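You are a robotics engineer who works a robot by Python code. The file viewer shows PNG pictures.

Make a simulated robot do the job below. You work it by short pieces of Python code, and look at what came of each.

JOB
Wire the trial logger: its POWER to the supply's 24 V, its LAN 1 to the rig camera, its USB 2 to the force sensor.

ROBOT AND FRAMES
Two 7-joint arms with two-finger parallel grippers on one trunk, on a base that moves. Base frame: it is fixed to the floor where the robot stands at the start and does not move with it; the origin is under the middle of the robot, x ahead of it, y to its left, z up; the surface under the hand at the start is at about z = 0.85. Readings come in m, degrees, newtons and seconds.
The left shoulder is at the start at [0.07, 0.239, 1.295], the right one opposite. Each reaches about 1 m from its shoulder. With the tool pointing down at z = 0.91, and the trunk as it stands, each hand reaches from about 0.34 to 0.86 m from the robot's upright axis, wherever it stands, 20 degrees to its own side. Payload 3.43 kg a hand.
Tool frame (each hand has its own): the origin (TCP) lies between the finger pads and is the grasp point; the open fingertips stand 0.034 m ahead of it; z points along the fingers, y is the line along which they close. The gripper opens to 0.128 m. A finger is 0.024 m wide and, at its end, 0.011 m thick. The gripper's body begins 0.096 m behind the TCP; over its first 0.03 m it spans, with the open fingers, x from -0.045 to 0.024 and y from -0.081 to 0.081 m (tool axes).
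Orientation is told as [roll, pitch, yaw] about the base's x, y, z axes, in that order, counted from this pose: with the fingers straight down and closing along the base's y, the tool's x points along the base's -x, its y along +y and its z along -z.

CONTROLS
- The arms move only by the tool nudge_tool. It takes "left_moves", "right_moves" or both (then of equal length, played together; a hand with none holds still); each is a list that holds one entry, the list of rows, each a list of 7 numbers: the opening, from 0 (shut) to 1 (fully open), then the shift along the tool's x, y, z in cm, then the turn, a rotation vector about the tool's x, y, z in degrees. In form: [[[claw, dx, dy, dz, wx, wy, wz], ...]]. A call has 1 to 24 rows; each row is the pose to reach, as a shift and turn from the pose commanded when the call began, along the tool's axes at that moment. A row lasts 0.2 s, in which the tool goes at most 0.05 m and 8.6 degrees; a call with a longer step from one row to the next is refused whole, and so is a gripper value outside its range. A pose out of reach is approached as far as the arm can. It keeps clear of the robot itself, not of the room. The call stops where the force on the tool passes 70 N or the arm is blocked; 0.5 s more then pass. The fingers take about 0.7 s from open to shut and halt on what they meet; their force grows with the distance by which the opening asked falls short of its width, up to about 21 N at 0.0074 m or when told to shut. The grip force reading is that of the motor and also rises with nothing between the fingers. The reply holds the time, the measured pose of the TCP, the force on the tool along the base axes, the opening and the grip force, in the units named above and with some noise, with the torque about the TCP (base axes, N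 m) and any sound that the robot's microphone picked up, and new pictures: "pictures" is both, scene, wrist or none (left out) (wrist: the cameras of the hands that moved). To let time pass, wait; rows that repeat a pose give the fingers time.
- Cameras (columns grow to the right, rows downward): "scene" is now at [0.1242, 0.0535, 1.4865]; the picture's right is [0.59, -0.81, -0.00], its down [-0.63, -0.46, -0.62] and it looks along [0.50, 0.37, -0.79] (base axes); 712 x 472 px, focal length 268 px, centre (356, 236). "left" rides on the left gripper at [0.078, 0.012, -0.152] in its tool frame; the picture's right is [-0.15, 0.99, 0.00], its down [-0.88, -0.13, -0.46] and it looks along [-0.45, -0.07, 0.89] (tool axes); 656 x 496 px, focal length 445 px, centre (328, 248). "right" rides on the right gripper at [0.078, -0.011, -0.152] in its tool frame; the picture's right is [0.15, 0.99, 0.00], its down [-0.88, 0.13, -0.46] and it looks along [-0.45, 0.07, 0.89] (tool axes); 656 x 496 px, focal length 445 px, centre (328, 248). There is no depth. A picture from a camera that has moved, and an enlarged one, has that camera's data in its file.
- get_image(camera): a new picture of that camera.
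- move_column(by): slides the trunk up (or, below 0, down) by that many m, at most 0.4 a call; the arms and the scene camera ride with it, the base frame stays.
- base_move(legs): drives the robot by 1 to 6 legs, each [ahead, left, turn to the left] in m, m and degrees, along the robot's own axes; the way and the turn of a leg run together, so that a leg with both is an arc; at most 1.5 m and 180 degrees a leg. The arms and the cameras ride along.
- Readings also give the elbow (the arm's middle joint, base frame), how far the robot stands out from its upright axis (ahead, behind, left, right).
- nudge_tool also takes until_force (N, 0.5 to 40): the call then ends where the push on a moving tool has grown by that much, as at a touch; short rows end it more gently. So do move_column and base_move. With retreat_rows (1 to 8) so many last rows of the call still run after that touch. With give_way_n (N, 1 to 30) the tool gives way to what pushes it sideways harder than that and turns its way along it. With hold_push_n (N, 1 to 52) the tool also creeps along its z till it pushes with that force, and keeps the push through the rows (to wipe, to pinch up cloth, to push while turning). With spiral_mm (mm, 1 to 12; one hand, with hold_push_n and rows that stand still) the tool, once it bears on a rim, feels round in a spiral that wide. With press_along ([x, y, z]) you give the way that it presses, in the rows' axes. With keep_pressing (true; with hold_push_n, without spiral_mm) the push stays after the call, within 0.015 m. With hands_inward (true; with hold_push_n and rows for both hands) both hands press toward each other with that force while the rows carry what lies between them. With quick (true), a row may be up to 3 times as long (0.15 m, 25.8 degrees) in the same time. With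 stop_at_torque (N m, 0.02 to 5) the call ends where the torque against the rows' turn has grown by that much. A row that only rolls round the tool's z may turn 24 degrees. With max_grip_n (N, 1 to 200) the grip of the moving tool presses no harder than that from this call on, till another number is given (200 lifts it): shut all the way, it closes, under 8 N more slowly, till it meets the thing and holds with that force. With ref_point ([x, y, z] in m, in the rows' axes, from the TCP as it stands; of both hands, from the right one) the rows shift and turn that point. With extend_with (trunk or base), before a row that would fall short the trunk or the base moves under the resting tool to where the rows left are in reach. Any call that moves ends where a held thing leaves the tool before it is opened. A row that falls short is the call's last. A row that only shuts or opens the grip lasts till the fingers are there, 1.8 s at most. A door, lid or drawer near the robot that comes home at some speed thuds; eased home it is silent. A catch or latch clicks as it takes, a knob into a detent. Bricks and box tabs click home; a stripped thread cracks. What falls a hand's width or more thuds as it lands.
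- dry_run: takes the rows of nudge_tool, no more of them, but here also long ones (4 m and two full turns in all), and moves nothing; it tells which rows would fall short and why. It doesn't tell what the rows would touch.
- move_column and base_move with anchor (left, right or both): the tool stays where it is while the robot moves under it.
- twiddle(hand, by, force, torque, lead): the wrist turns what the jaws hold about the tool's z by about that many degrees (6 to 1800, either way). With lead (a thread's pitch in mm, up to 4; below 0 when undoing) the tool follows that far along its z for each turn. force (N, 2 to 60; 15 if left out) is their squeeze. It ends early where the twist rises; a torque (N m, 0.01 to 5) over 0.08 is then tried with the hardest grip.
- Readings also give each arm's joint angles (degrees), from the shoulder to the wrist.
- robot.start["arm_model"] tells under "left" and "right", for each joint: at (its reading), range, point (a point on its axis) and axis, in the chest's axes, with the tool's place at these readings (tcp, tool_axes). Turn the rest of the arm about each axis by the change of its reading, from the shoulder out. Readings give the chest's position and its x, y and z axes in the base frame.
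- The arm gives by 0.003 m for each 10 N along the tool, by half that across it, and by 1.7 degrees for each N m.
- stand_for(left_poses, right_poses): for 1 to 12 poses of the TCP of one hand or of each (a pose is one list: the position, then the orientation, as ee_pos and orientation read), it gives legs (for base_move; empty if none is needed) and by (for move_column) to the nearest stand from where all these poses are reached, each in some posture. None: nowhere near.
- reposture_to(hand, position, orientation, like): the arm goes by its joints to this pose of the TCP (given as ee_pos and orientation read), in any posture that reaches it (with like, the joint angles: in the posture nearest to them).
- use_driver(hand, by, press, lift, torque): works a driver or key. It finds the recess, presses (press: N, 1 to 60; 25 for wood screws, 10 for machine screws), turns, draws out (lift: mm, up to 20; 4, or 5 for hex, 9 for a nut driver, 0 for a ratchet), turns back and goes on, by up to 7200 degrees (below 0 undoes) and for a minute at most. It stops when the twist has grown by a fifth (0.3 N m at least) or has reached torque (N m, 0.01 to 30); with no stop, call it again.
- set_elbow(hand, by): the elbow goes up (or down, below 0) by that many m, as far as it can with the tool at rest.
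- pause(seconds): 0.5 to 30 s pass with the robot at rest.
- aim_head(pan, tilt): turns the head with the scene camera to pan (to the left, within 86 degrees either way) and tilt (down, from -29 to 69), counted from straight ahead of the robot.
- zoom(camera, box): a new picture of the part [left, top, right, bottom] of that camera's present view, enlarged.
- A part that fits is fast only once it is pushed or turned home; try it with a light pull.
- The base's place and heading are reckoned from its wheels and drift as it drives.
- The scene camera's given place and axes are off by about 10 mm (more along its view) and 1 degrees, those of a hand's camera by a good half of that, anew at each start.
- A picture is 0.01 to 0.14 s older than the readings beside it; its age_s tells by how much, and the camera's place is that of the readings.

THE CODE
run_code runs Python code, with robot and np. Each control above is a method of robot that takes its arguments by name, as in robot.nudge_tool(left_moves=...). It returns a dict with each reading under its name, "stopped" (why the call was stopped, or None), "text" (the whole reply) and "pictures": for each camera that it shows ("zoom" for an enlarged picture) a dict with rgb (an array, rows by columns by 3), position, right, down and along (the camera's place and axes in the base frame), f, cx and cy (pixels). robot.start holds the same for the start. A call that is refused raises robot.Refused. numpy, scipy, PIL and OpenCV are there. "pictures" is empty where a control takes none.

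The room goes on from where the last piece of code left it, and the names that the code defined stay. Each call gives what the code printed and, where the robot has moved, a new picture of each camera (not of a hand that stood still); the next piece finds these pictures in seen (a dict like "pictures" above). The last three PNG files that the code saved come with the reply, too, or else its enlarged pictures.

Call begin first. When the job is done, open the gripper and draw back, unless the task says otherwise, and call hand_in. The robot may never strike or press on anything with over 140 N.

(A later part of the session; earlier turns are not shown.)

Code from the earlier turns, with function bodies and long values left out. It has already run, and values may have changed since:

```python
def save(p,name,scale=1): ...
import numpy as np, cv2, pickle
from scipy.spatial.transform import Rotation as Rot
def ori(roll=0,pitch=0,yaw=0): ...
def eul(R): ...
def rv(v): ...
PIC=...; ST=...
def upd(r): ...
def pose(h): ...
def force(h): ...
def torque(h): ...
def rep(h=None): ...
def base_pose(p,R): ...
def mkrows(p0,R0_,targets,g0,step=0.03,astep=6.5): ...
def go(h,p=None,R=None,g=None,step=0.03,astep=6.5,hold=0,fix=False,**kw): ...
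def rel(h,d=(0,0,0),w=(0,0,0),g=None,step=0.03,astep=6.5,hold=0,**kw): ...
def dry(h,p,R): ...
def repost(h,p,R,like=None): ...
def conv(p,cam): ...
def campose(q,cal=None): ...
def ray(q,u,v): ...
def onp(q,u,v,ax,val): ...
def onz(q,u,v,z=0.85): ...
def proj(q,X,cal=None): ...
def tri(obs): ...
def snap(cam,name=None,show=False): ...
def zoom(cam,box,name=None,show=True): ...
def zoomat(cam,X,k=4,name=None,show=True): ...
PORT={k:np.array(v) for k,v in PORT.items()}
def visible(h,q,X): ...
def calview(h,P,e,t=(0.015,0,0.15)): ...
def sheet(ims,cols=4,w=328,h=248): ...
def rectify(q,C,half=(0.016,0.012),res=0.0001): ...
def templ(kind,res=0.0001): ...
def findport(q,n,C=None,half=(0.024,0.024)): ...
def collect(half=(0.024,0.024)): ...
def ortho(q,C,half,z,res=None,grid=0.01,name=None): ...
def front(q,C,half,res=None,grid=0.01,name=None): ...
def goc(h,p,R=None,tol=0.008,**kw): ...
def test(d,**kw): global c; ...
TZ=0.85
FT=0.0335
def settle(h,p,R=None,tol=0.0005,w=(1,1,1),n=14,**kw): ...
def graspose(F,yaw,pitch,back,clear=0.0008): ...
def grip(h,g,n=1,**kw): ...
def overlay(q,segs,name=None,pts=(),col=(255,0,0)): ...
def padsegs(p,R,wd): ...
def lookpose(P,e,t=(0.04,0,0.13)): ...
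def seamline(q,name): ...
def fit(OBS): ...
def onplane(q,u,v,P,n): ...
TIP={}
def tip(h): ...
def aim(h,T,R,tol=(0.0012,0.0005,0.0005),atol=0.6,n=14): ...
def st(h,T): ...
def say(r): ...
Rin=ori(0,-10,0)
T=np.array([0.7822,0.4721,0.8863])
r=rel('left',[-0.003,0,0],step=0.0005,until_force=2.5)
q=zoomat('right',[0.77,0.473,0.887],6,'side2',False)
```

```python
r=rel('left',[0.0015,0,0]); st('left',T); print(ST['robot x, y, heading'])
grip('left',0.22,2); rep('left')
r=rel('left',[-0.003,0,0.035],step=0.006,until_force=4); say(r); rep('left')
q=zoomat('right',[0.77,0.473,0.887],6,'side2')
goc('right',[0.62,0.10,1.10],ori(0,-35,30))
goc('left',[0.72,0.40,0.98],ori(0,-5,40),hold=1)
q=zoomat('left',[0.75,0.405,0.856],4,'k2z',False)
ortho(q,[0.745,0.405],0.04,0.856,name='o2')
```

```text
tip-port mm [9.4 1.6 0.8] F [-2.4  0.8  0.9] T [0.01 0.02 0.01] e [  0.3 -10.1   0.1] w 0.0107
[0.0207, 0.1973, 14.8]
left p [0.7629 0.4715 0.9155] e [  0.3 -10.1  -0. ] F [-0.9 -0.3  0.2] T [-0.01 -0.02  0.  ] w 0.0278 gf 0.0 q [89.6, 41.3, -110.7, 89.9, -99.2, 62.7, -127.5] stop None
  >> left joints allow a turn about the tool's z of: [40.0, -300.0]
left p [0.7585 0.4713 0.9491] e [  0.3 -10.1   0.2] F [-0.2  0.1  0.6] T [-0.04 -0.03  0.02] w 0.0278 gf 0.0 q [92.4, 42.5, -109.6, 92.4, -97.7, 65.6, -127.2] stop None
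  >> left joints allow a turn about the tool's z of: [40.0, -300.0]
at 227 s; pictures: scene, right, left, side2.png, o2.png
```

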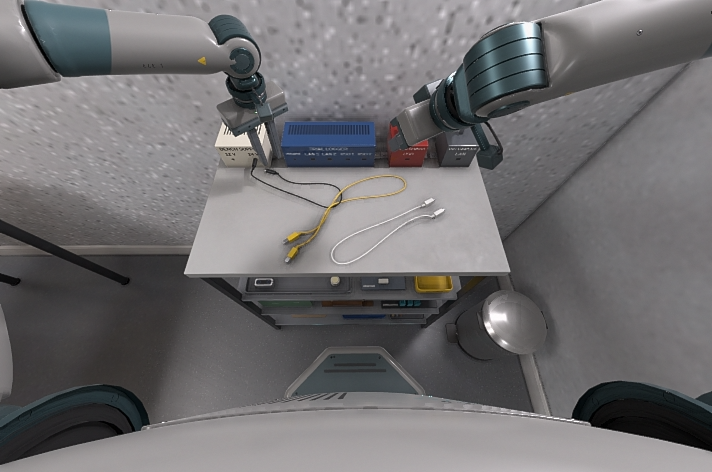

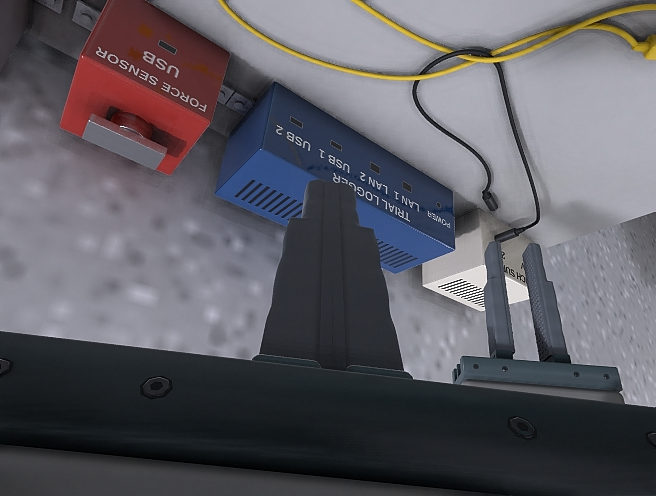

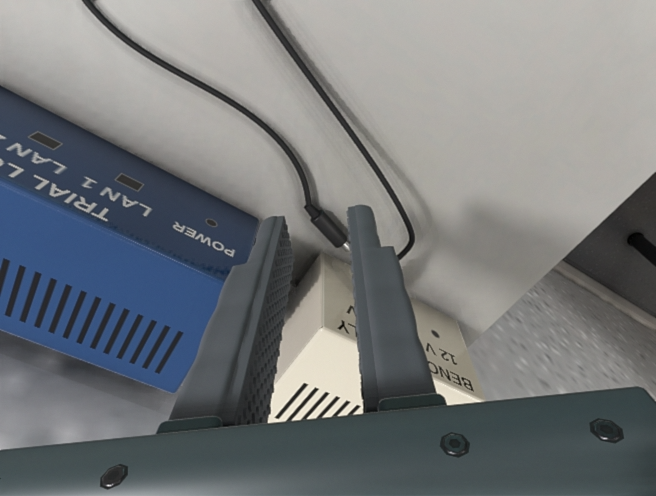

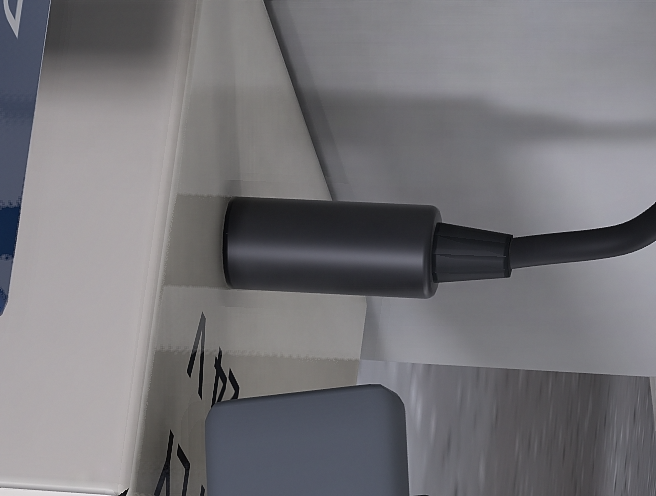

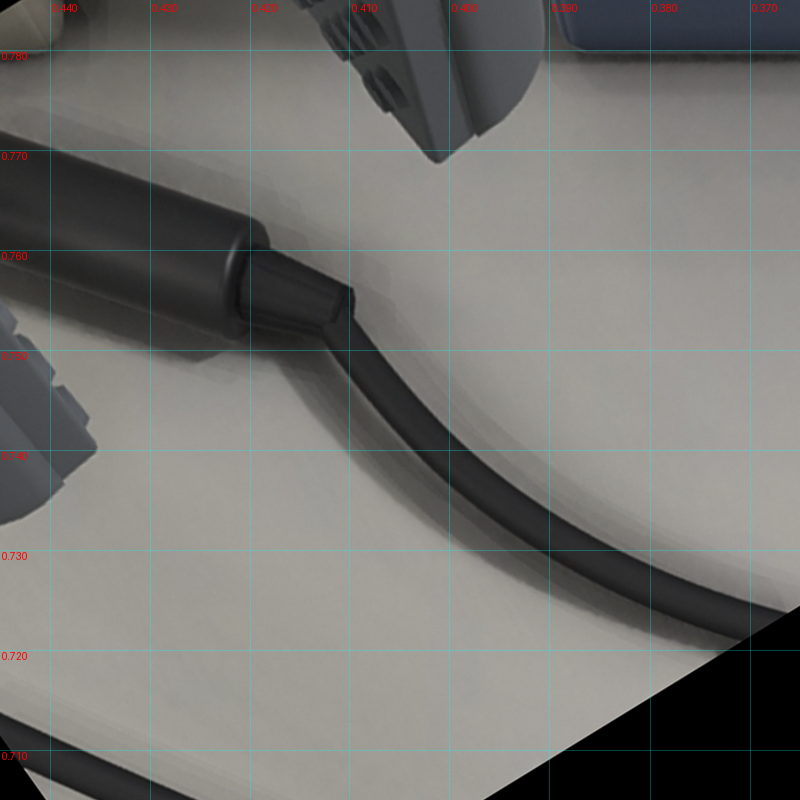

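```python
F=np.array([0.7667,0.447,0.856]); pg,Rg=graspose(F,71,0,0.019)
goc('left',pg+[-0.004,-0.01,0.10],Rg,g=0.16,hold=2); rep('left')
q=zoomat('left',F,4,'k2z',False)
ortho(q,[0.76,0.43],0.04,0.856,name='o2')
q=snap('left','k2f'); overlay(q,padsegs(pg,Rg,0.02)+padsegs(pg,Rg,0.042),'k2f',[F,[0.7818,0.440,0.85],[0.7818,0.440,0.935],[0.7818,0.389,0.935]])
```

```text
left p [0.7576 0.4182 0.9842] e [ 0.   0.3 70.8] F [ 0.6 -0.6  0.4] T [-0.07  0.01  0.03] w 0.0208 gf 0.0 q [94.0, 34.9, -106.2, 84.8, -85.4, 76.2, -60.2] stop None
  >> left joints allow a turn about the tool's z of: [110.0, -230.0]
at 228 s; pictures: scene, left, o2.png, k2f.png
```

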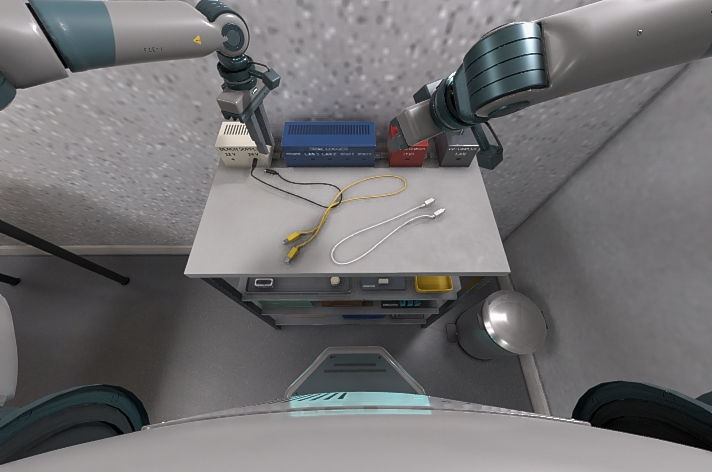

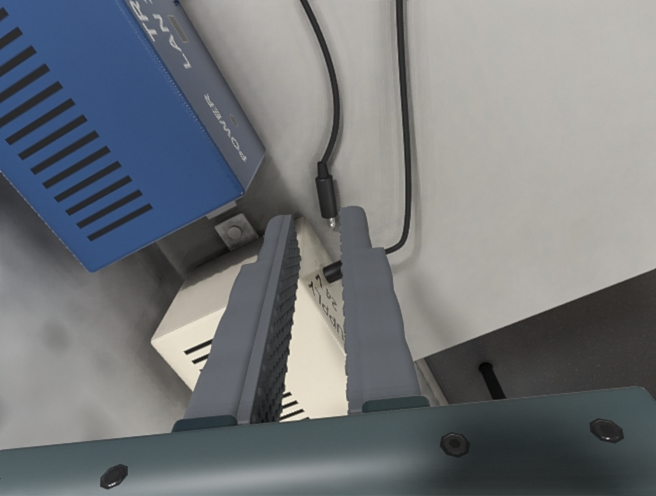

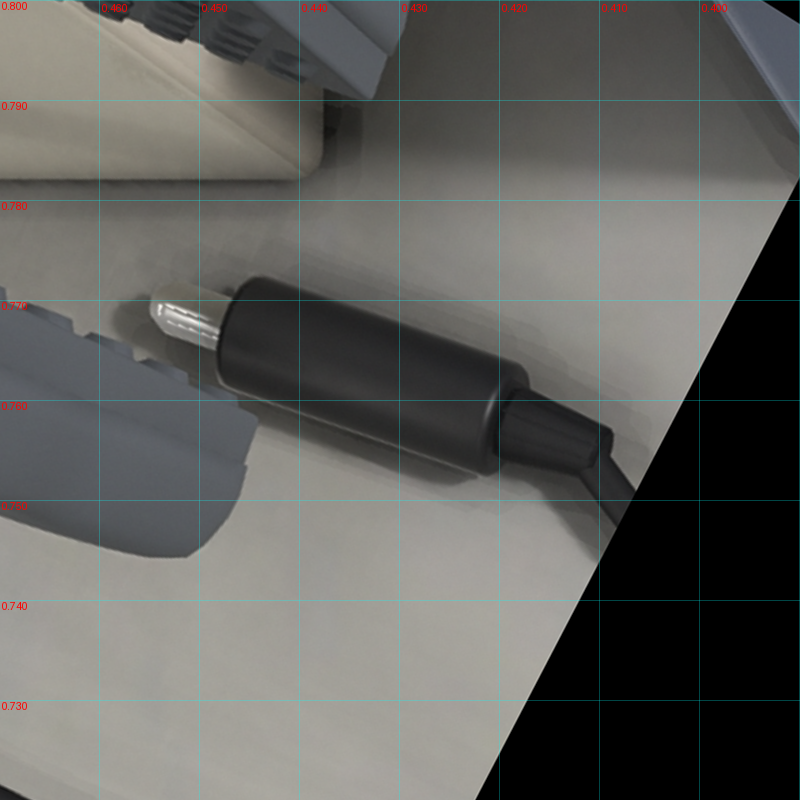

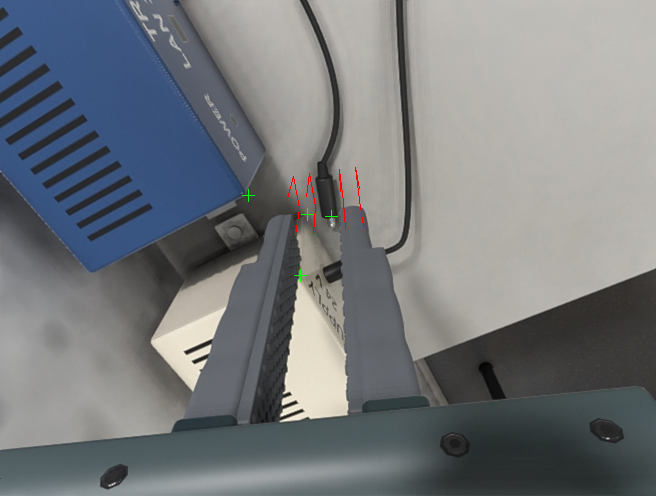

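```python
F=np.array([0.7669,0.4458,0.856]); pg,Rg=graspose(F,71.4,0,0.020,0.001)
off=np.array([-0.001,-0.002,0])
go('left',pg+off+[0,0,0.095],Rg); print(settle('left',pg+off+[0,0,0.095],tol=0.001,n=5))
r=go('left',pg+off+[0,0,0.02],Rg,step=0.006,until_force=3); say(r); rep('left')
assert not r['stopped']
r=go('left',pg+[0,0,0.002],Rg,step=0.004,until_force=3); say(r)
print(settle('left',pg,tol=0.0008,n=6)); rep('left')
grip('left',0.0); upd(robot.pause(seconds=0.5)); rep('left')
pgr,Rgr=pose('left')
zoomat('left',F,4,'k2a')
```

```text
(0, array([-0.1, -0.5, -0.3]))
left p [0.7595 0.425  0.9045] e [-0.3 -0.4 71.2] F [-1.3  0.7 -0.1] T [-0.02 -0.    0.  ] w 0.0208 gf 0.1 q [87.2, 33.6, -107.6, 81.2, -90.1, 70.5, -60.6] stop None
  >> left joints allow a turn about the tool's z of: [110.0, -230.0]
(2, array([ 0.1, -0.5,  0.5]))
left p [0.7606 0.4263 0.885 ] e [ 0.1  0.3 71.7] F [0.4 0.3 0.1] T [-0.03  0.01  0.04] w 0.0208 gf 0.1 q [85.3, 33.2, -107.5, 79.0, -90.1, 69.3, -61.8] stop None
left p [0.7598 0.4276 0.8843] e [ 0.2  0.3 71.7] F [-0.4  0.3  0.1] T [ 0.04 -0.   -0.02] w 0.0105 gf 21.3 q [85.2, 33.3, -107.5, 79.1, -90.0, 69.3, -61.8] stop None
at 237 s; pictures: scene, left, k2a.png
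```

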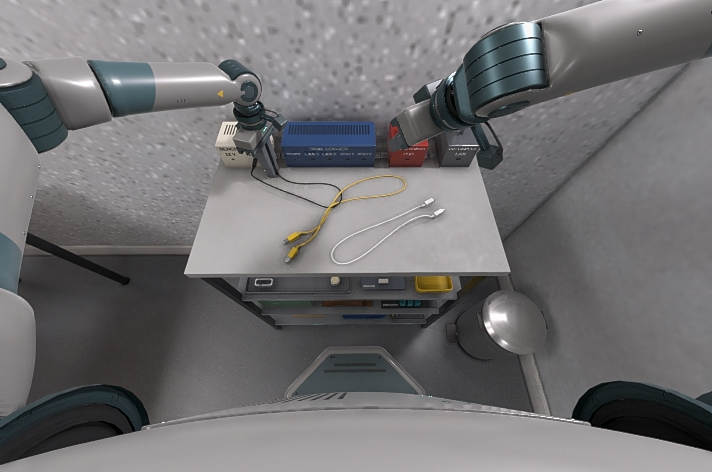

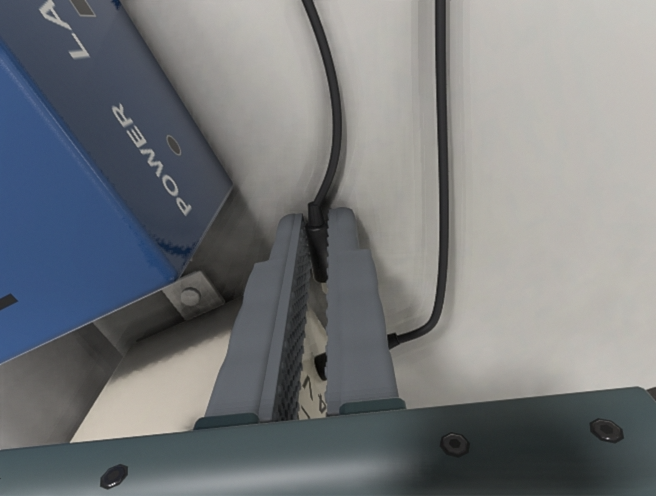

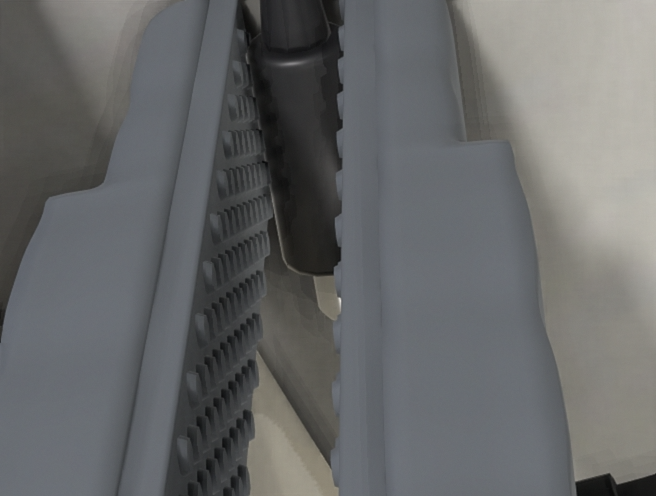

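```python
r=rel('left',[-0.018,-0.008,0.012],step=0.004,until_force=4); say(r)
Rin=ori(0,0.3,0)
goc('left',[0.73,0.39,0.912],ori(0,0.3,45),step=0.01,astep=5)
goc('left',[0.732,0.360,0.915],Rin,step=0.01,astep=5); rep('left')
p,R=lookpose([0.765,0.360,0.887],(0,-56,76),(0.025,0,0.22))
goc('right',p,R,hold=2); rep('right'); upd(robot.pause(seconds=0.5))
TIP['left']=np.array([-0.029,0,0.0278])
q=zoomat('right',[0.757,0.36,0.887],6,'side1',False); overlay(q,[],'side1',[tip('left'),PORT['pw']])
print(proj(q,tip('left')),proj(q,PORT['pw'])); uv,s,P=findport(q,'pw',half=(0.012,0.010)); print(uv,s,P)
```

```text
left p [0.7315 0.3617 0.9174] e [-0.3  0.3 -0.4] F [-0.9  0.4 -0.3] T [-0.03  0.02  0.01] w 0.0105 gf 21.7 q [86.7, 30.1, -106.4, 86.6, -91.7, 71.7, -123.0] stop None
  >> left joints allow a turn about the tool's z of: [40.0, -290.0]
right p [0.7238 0.1954 1.0325] e [ -0.1 -56.3  76. ] F [ 0.3 -0.7  0.8] T [ 0.01 -0.    0.01] w 0.0001 gf 16.4 q [109.0, 22.3, -141.6, 99.8, -120.5, -15.0, -143.0] stop None
  >> right joints allow a turn about the tool's z of: [320.0, -60.0]
[304.3608 268.9048] [151.9773 242.2915]
[156.2263 240.2573] 0.790280282497406 [0.7812 0.362  0.8859]
at 246 s; pictures: scene, right, left, side1.png
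```

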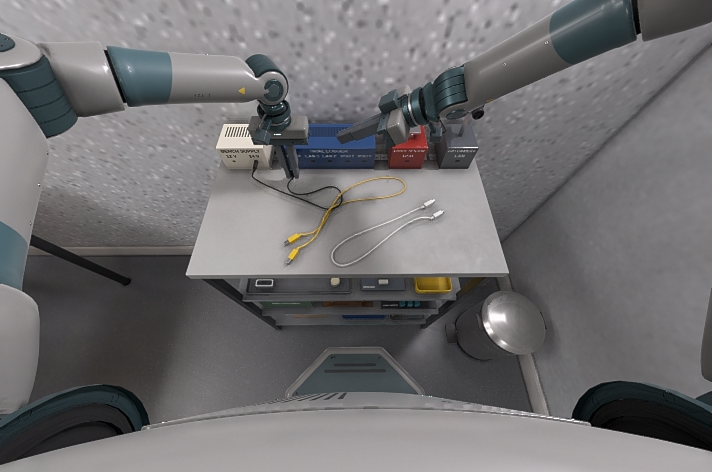

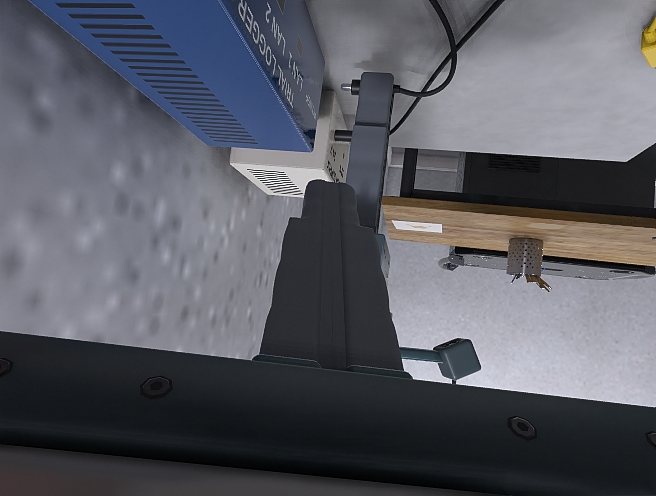

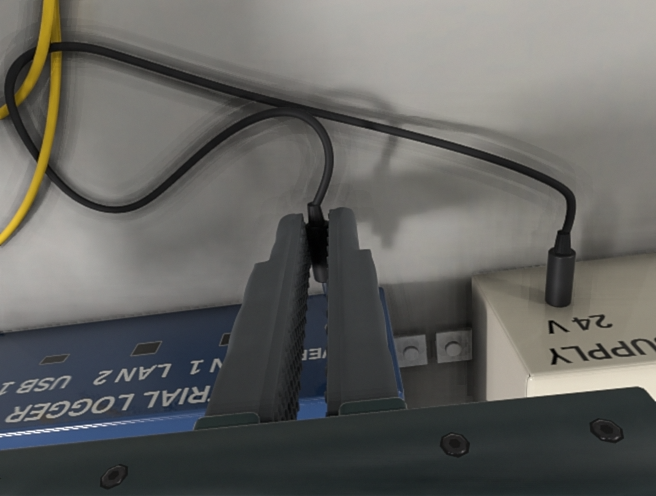

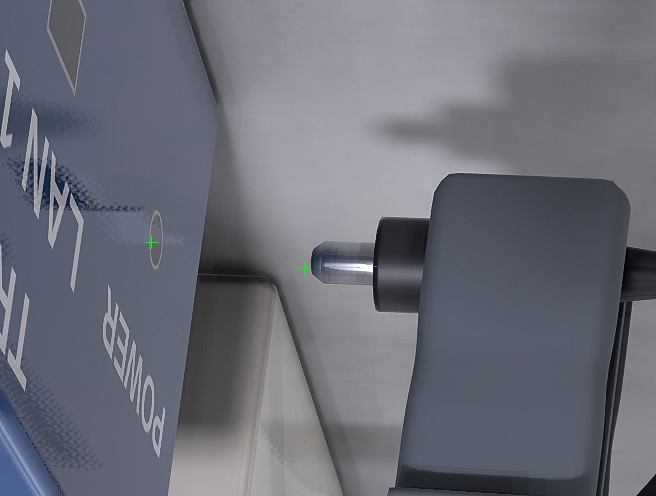

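```python
def measure(h,q,pts):
    pl,Rl=pose(h); out={}
    for n,(u,v) in pts.items():
        X=onplane(q,u,v,pl,Rl[:,1]); out[n]=Rl.T@(X-pl); print(n,X,'tool',out[n])
    return out
m=measure('left',PIC['side1'],dict(tip=(312,262),front=(381,264),boot=(655,274)))
print(onp(PIC['side1'],156.2,240.3,1,0.3605))
TIP['left']=m['tip']; T=np.array([0.7812,0.3605,0.8868])
aim('left',T-[0.003,0,0],Rin,tol=(0.0015,0.0007,0.0007)); st('left',T)
r=rel('left',[0.009,0,0],step=0.001,until_force=5); say(r); st('left',T)
q=zoomat('right',[0.77,0.36,0.887],6,'side2',False); overlay(q,[],'side2',[tip('left'),T])
```

```text
tip [0.7593 0.3615 0.8883] tool [-0.0281 -0.      0.0288]
front [0.7499 0.3615 0.8882] tool [-0.0187 -0.      0.029 ]
boot [0.7135 0.3618 0.8879] tool [ 0.0177 -0.      0.0295]
[0.7808 0.3605 0.8866]
aim 12 [-0.7 -0.5  0.7] [-0.2  0.4 -0.3]
tip-port mm [-3.7 -0.4  0.7] F [-0.5 -0.2  0.5] T [-0.01  0.   -0.01] e [-0.2  0.4 -0.3] w 0.0105
  >> stopped in row 9 (left hand): the force on the tool changed by as much as was asked; the commanded pose now lies on the row's line, as far along as the tool got
tip-port mm [ 2.1 -0.4 -1.4] F [-1.1  1.4 -2.5] T [0.05 0.05 0.03] e [-0.1  0.5 -0.1] w 0.0105
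at 262 s; pictures: scene, left, side2.png
```

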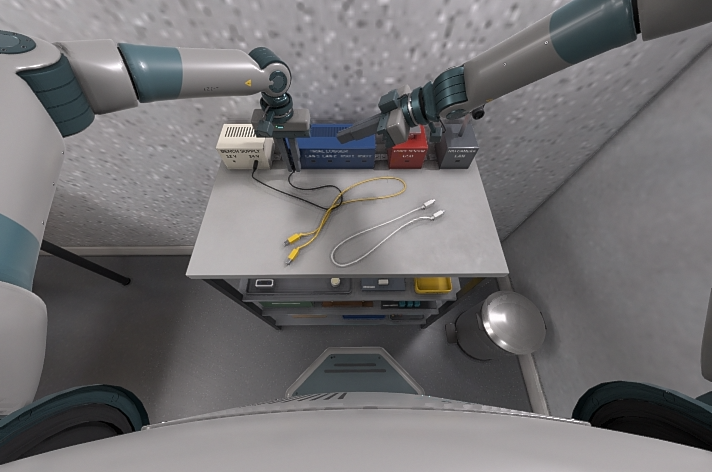

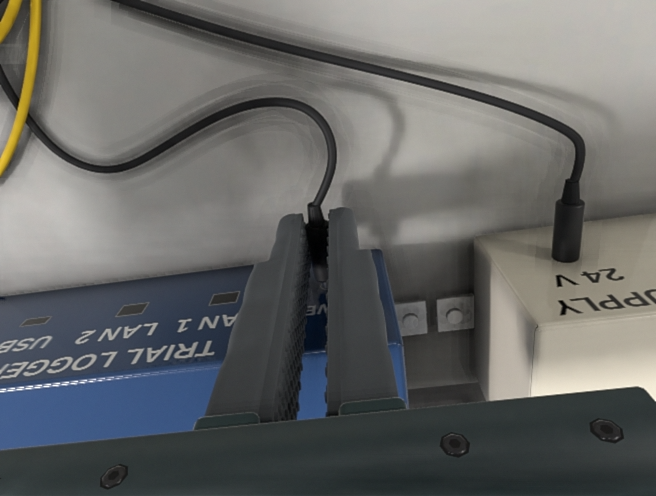

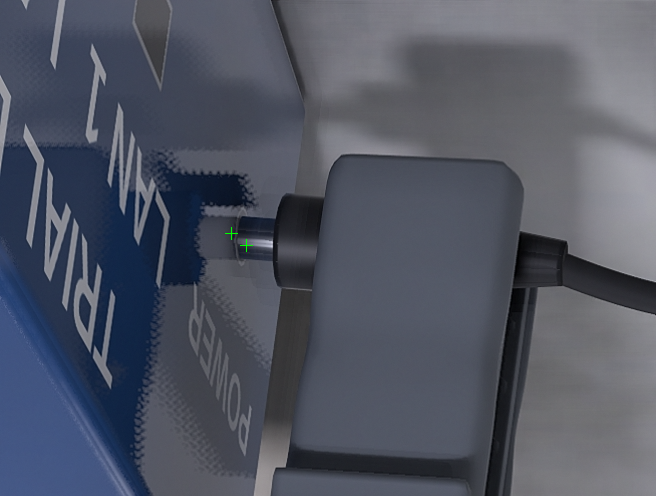

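```python
r=rel('left',[0.0105,0,-0.0006],step=0.001,until_force=14); say(r); st('left',T)
q=zoomat('right',[0.77,0.36,0.887],6,'side2',False); overlay(q,[],'side2',[tip('left'),T])
```

```text
>> heard: snap
tip-port mm [8.3 0.3 0.1] F [-10.7   0.6   1.6] T [0.06 0.29 0.02] e [-0.1  1.1 -0.1] w 0.0105
at 265 s; pictures: scene, left, side2.png
```

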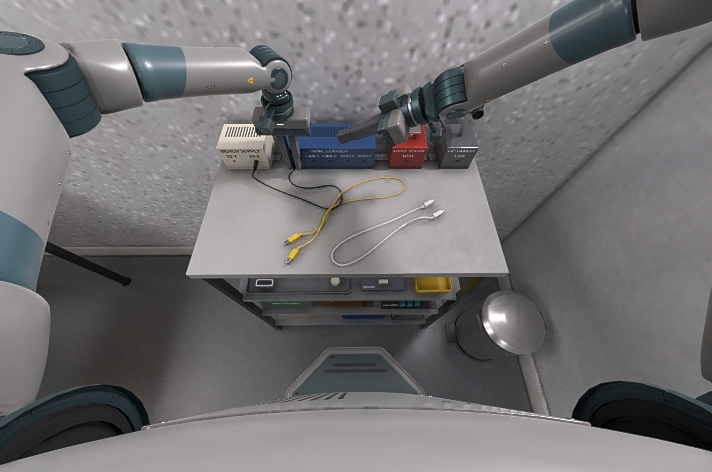

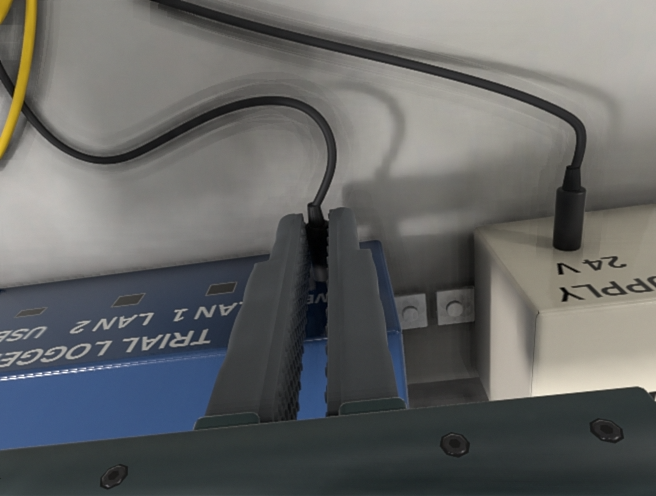

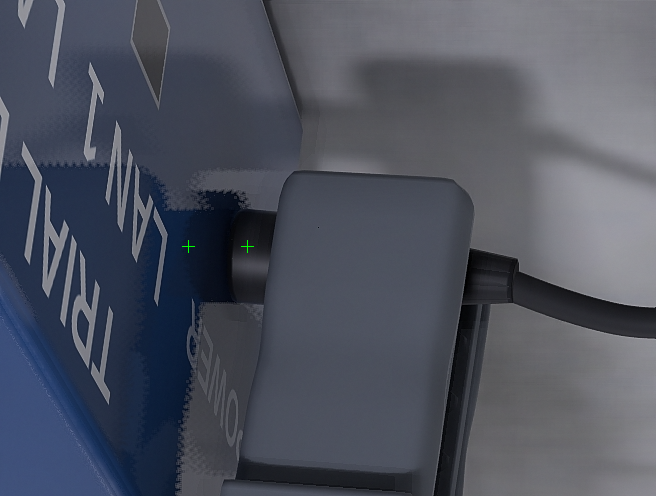

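```python
def relax(h,T,target=(0,0,0),tol=2.0,n=5):
    for i in range(n):
        upd(robot.pause(seconds=0.6)); f=force(h)-np.array(target)
        if np.abs(f).max()<tol: break
        R=pose(h)[1]; ft=R.T@f; d=R@(ft*np.array([0.00022,0.00018,0.0003]))
        rel(h,np.clip(d*0.8,-0.003,0.003),step=0.001)
    st(h,T)
def pulltest(h,T):
    relax(h,T)
    r=rel(h,[-0.002,0,0],step=0.0005,until_force=2.5); say(r); st(h,T)
pulltest('left',T); relax('left',T)
grip('left',0.22,2)
r=rel('left',[-0.003,0,0.035],step=0.006,until_force=4); say(r); rep('left')
q=zoomat('right',[0.77,0.36,0.887],6,'side2')
goc('left',[0.72,0.40,1.02],ori(0,0,0))
goc('left',[0.60,0.55,1.10],ori(0,0,40))
goc('right',[0.62,0.10,1.10],ori(0,-35,30),g=1.0)
goc('right',[0.56,0.22,1.10],ori(0,10,0),hold=2)
q=snap('right','top1')
ortho(q,[0.62,0.22],(0.18,0.28),0.853,res=0.0005,grid=0.05,name='o1')
```

```text
tip-port mm [8.5 0.3 0.2] F [ 2.  -3.7 -0.6] T [-0.07 -0.04 -0.07] e [-0.3  0.1 -0.3] w 0.0105
  >> stopped in row 3 (left hand): the force on the tool changed by as much as was asked; the commanded pose now lies on the row's line, as far along as the tool got
tip-port mm [8.3 0.3 0.2] F [ 1.5 -1.3 -1.1] T [-0.06 -0.   -0.04] e [-0.4  0.2 -0.3] w 0.0105
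tip-port mm [8.5 0.4 0.3] F [-0.5 -0.5  0.6] T [-0.06 -0.03 -0.03] e [-0.2  0.1 -0.3] w 0.0105
left p [0.7579 0.3597 0.9497] e [ 0.2  0.3 -0.2] F [0.1 0.5 0.7] T [0.   0.01 0.01] w 0.0278 gf 0.1 q [89.6, 28.1, -105.6, 81.8, -88.2, 74.5, -126.7] stop None
  >> left joints allow a turn about the tool's z of: [40.0, -300.0]
at 286 s; pictures: scene, right, left, side2.png, o1.png
```

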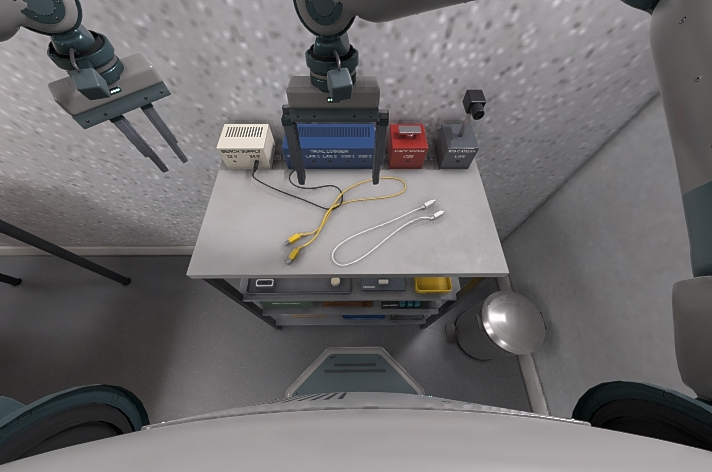

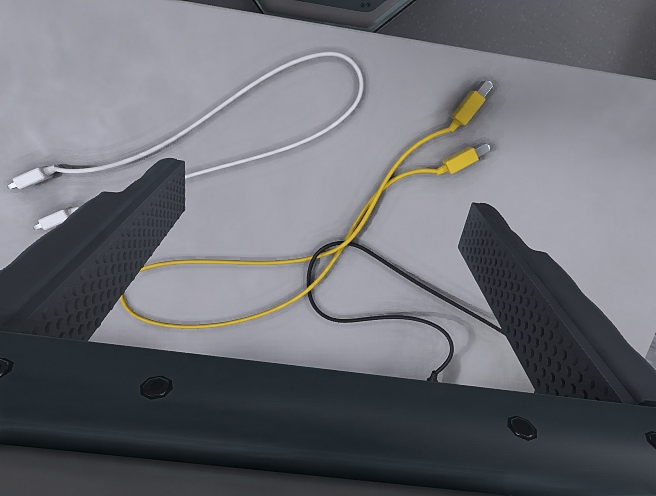

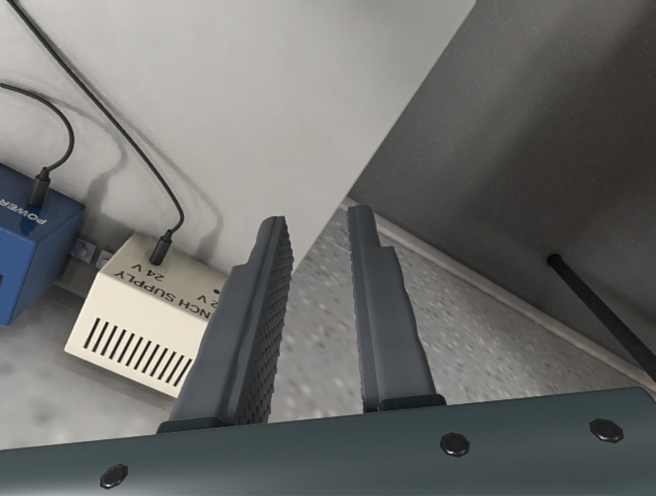

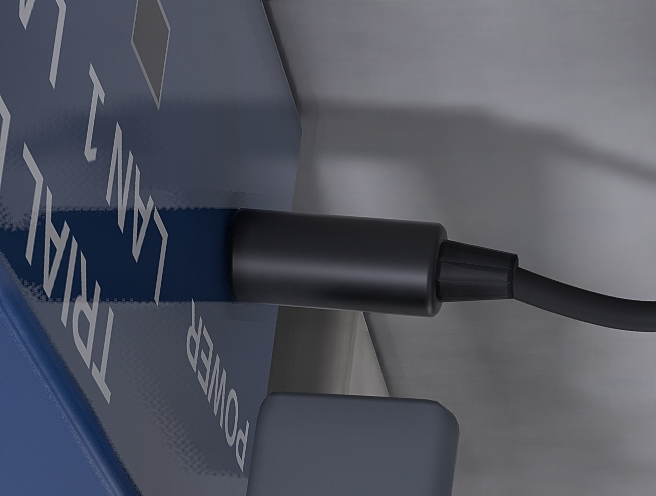

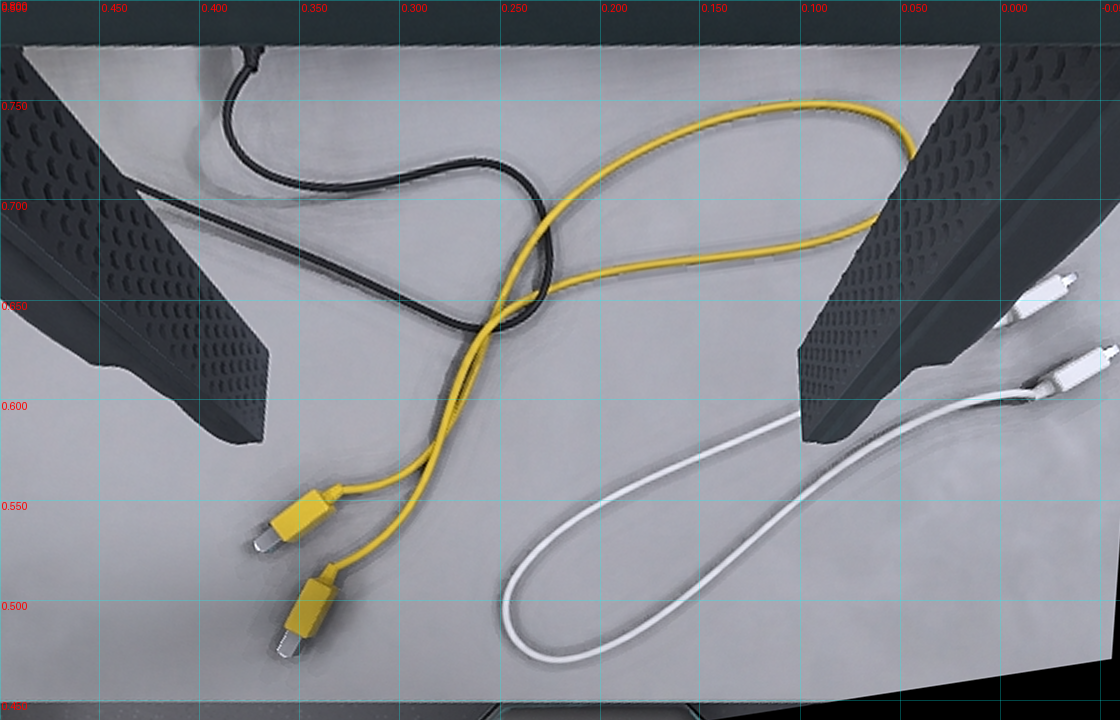

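```python
q=zoomat('right',[0.63,0.26,0.855],3,'wv',False); ortho(q,[0.63,0.26],0.08,0.855,grid=0.02,name='o1')
q=zoomat('right',[0.52,0.35,0.858],4.5,'yz',False); ortho(q,[0.52,0.35],0.05,0.866,grid=0.01,name='o2')
q=zoomat('scene',[0.61,0.28,0.855],6,'ys')
```

```text
at 286 s; pictures: o1.png, o2.png, ys.png
```

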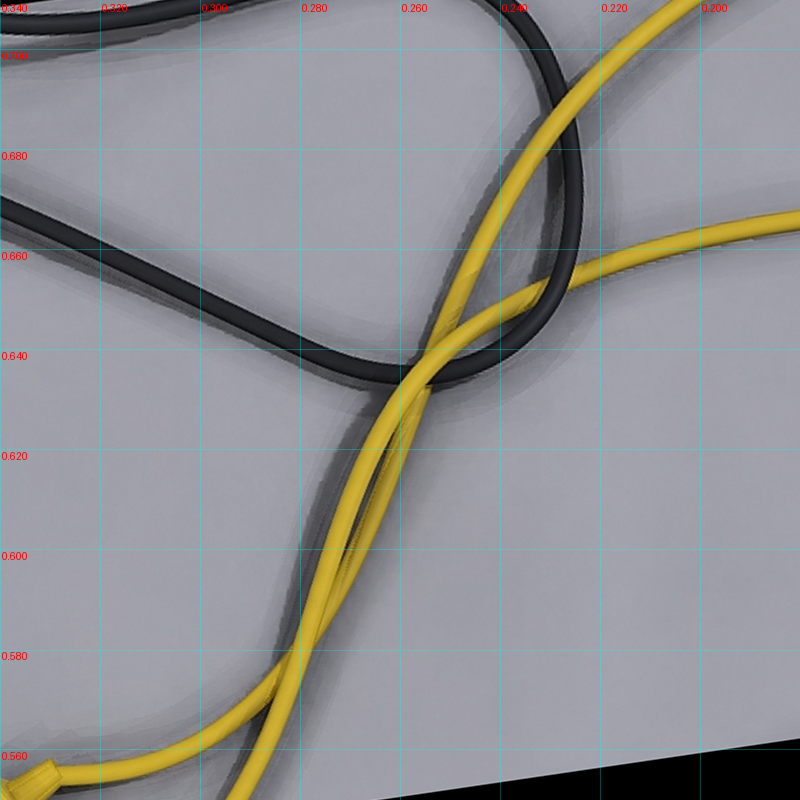

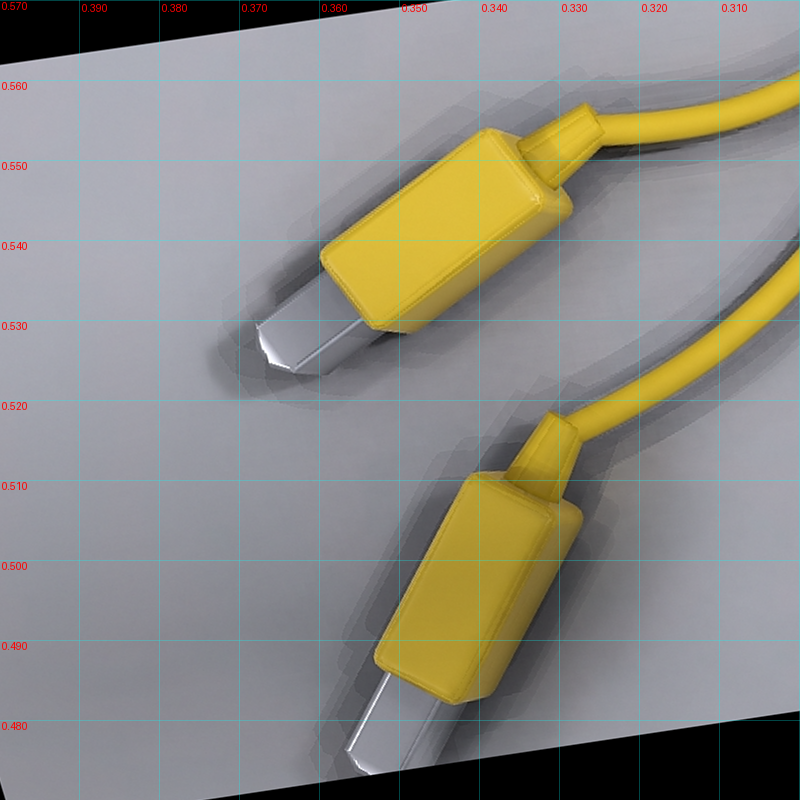

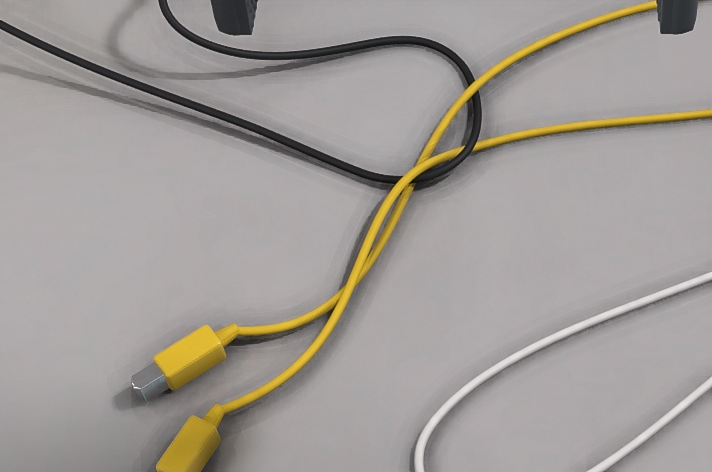

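```python
goc('right',[0.60,-0.10,1.14],ori(0,-25,0),hold=2); q1=snap('right','rc1')
q=zoomat('right',[0.81,-0.112,1.02],2.5,'rc1z')
goc('right',[0.64,0.03,1.10],ori(0,-40,-40),hold=2); q2=snap('right','rc2')
q=zoomat('right',[0.81,-0.112,1.02],2.5,'rc2z')
```

```text
at 293 s; pictures: scene, right, rc1z.png, rc2z.png
```

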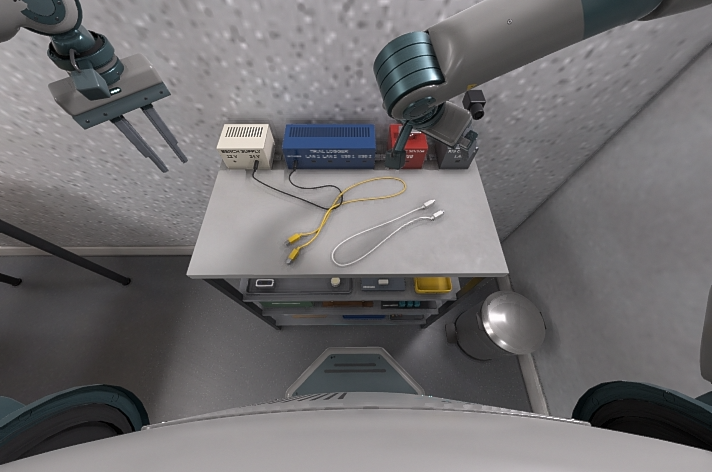

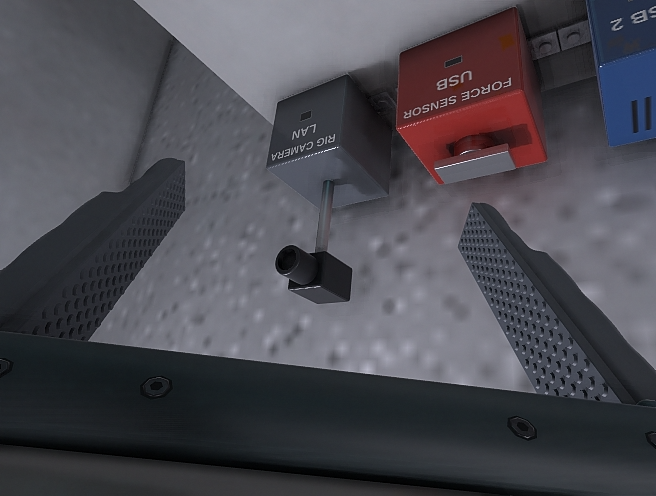

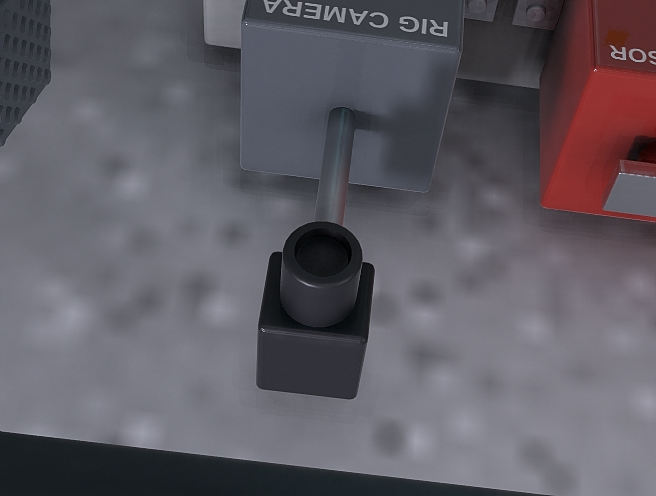

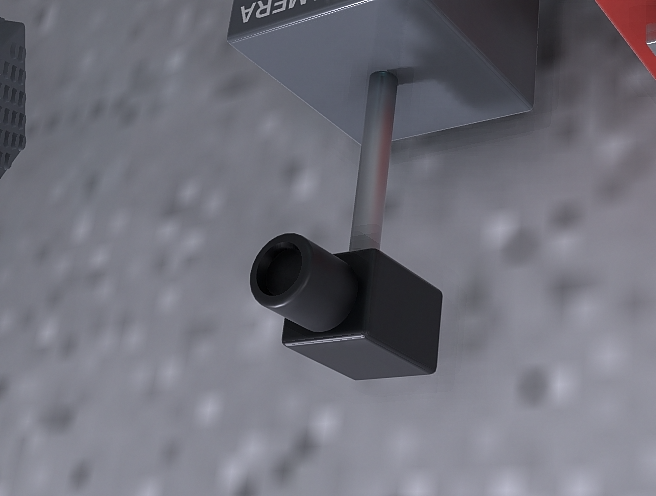

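```python
print(tri([('rc1z',322,252),('rc2z',277,269)]),tri([('rc1z',260,330),('rc2z',283,343)]))
goc('right',[0.55,0.05,1.10],ori(0,-10,-60)); rep('right')
def plugR(yaw,roll):   # columns X (to the tip), then the plug's lateral and up axes, rolled about X
    return Rot.from_euler('z',yaw,degrees=True).as_matrix()@Rot.from_euler('x',roll,degrees=True).as_matrix()
# tool orientation for a plug frame: normal (camera on cable side) or flipped
def toolR(yaw,roll,pitch=0,flip=False):
    return plugR(yaw,roll)@(ori(0,pitch,180) if flip else ori(0,pitch,0))
H=np.array([0.52,0.30,0.92])
for yaw in (180,):
    Rl=toolR(yaw,45,0,True); Rr=toolR(yaw,-45,-25,False)
    print('left z',Rl[:,2],'right z',Rr[:,2],eul(Rl),eul(Rr))
    print(dry('left',H-0.03*Rl[:,2],Rl))
    p0,Rc=pose('right')
    rows=mkrows(p0,Rc,[([0.52,0.15,1.05],toolR(230,-20,-10),None),(H-0.03*Rr[:,2],Rr,None)],1,0.08,20)
    print(robot.dry_run(right_moves=[rows])['text'])
```

```text
(array([ 0.7856, -0.1136,  1.0376]), [array([-0. , -0.4]), array([0.1, 0.4])]) (array([ 0.8164, -0.1323,  1.0535]), [array([-0.1, -1.2]), array([0.4, 1.1])])
right p [0.5503 0.0505 1.1024] e [ -0.3 -10.  -59.9] F [-1.1  0.2 -0.1] T [ 0.01  0.02 -0.03] w 0.1279 gf 0.0 q [105.2, 31.3, -100.4, 126.6, -85.4, 89.4, -26.4] stop None
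  >> right joints allow a turn about the tool's z of: [200.0, -140.0]
left z [-0.     -0.7071 -0.7071] right z [-0.4226  0.6409 -0.6409] [-45.   0.  -0.] [ -47.8137  -17.3877 -161.7511]
every row is in reach
every row is in reach
at 294 s; pictures: scene, right
```

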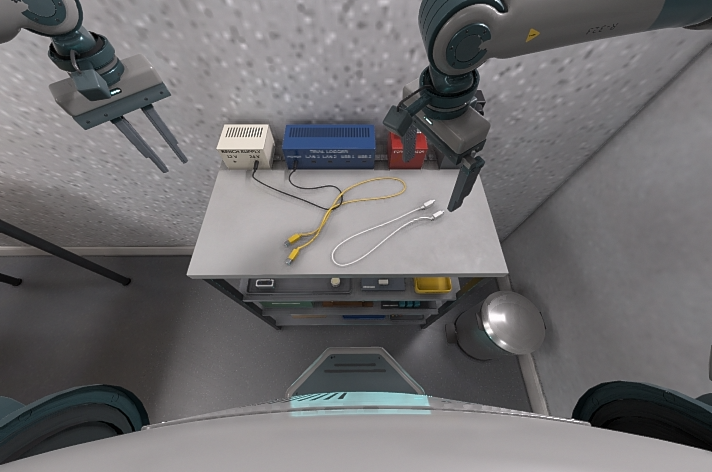

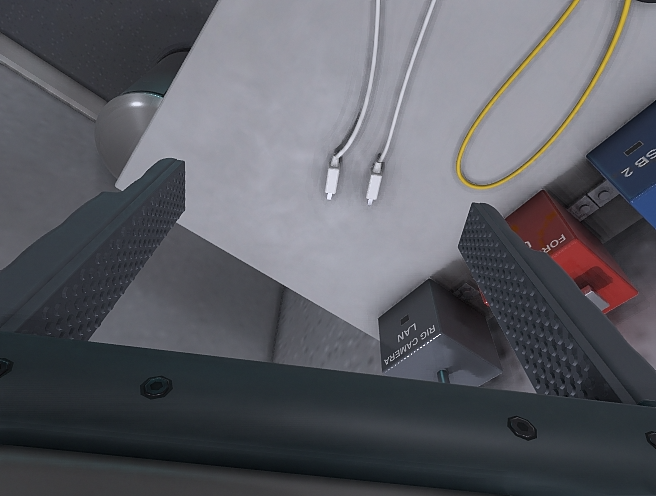

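```python
def uvec(yaw): return np.array([np.cos(np.radians(yaw)),np.sin(np.radians(yaw)),0])
def nosegrasp(F,yaw,flip,gap=0.0025,clear=0.0013):
    R=toolR(yaw,0,0,flip); E=np.array([F[0],F[1],TZ+clear])+(0.012+gap)*uvec(yaw)
    return E-FT*R[:,2],R
F=np.array([0.485,0.3482,0.858]); yaw=152.7
pg,Rg=nosegrasp(F,yaw,True)
goc('left',[0.50,0.42,1.02],ori(0,0,0),g=0.25)
goc('left',pg+[0,0,0.035],Rg,hold=2); rep('left')
q=zoomat('left',F,3,'y1z',False)
overlay(q,padsegs(pg,Rg,0.032),'y1o',[F])
ortho(q,F[:2],0.035,0.8665,name='o2')
```

```text
left p [0.4686 0.3557 0.9209] e [ -0.2   0.2 -27.5] F [-0.3 -0.8  0.6] T [-0.01  0.    0.  ] w 0.0318 gf 0.1 q [87.9, 39.9, -113.7, 136.5, -109.8, 74.1, -107.6] stop None
  >> left joints allow a turn about the tool's z of: [70.0, -290.0]
at 298 s; pictures: scene, left, y1o.png, o2.png
```

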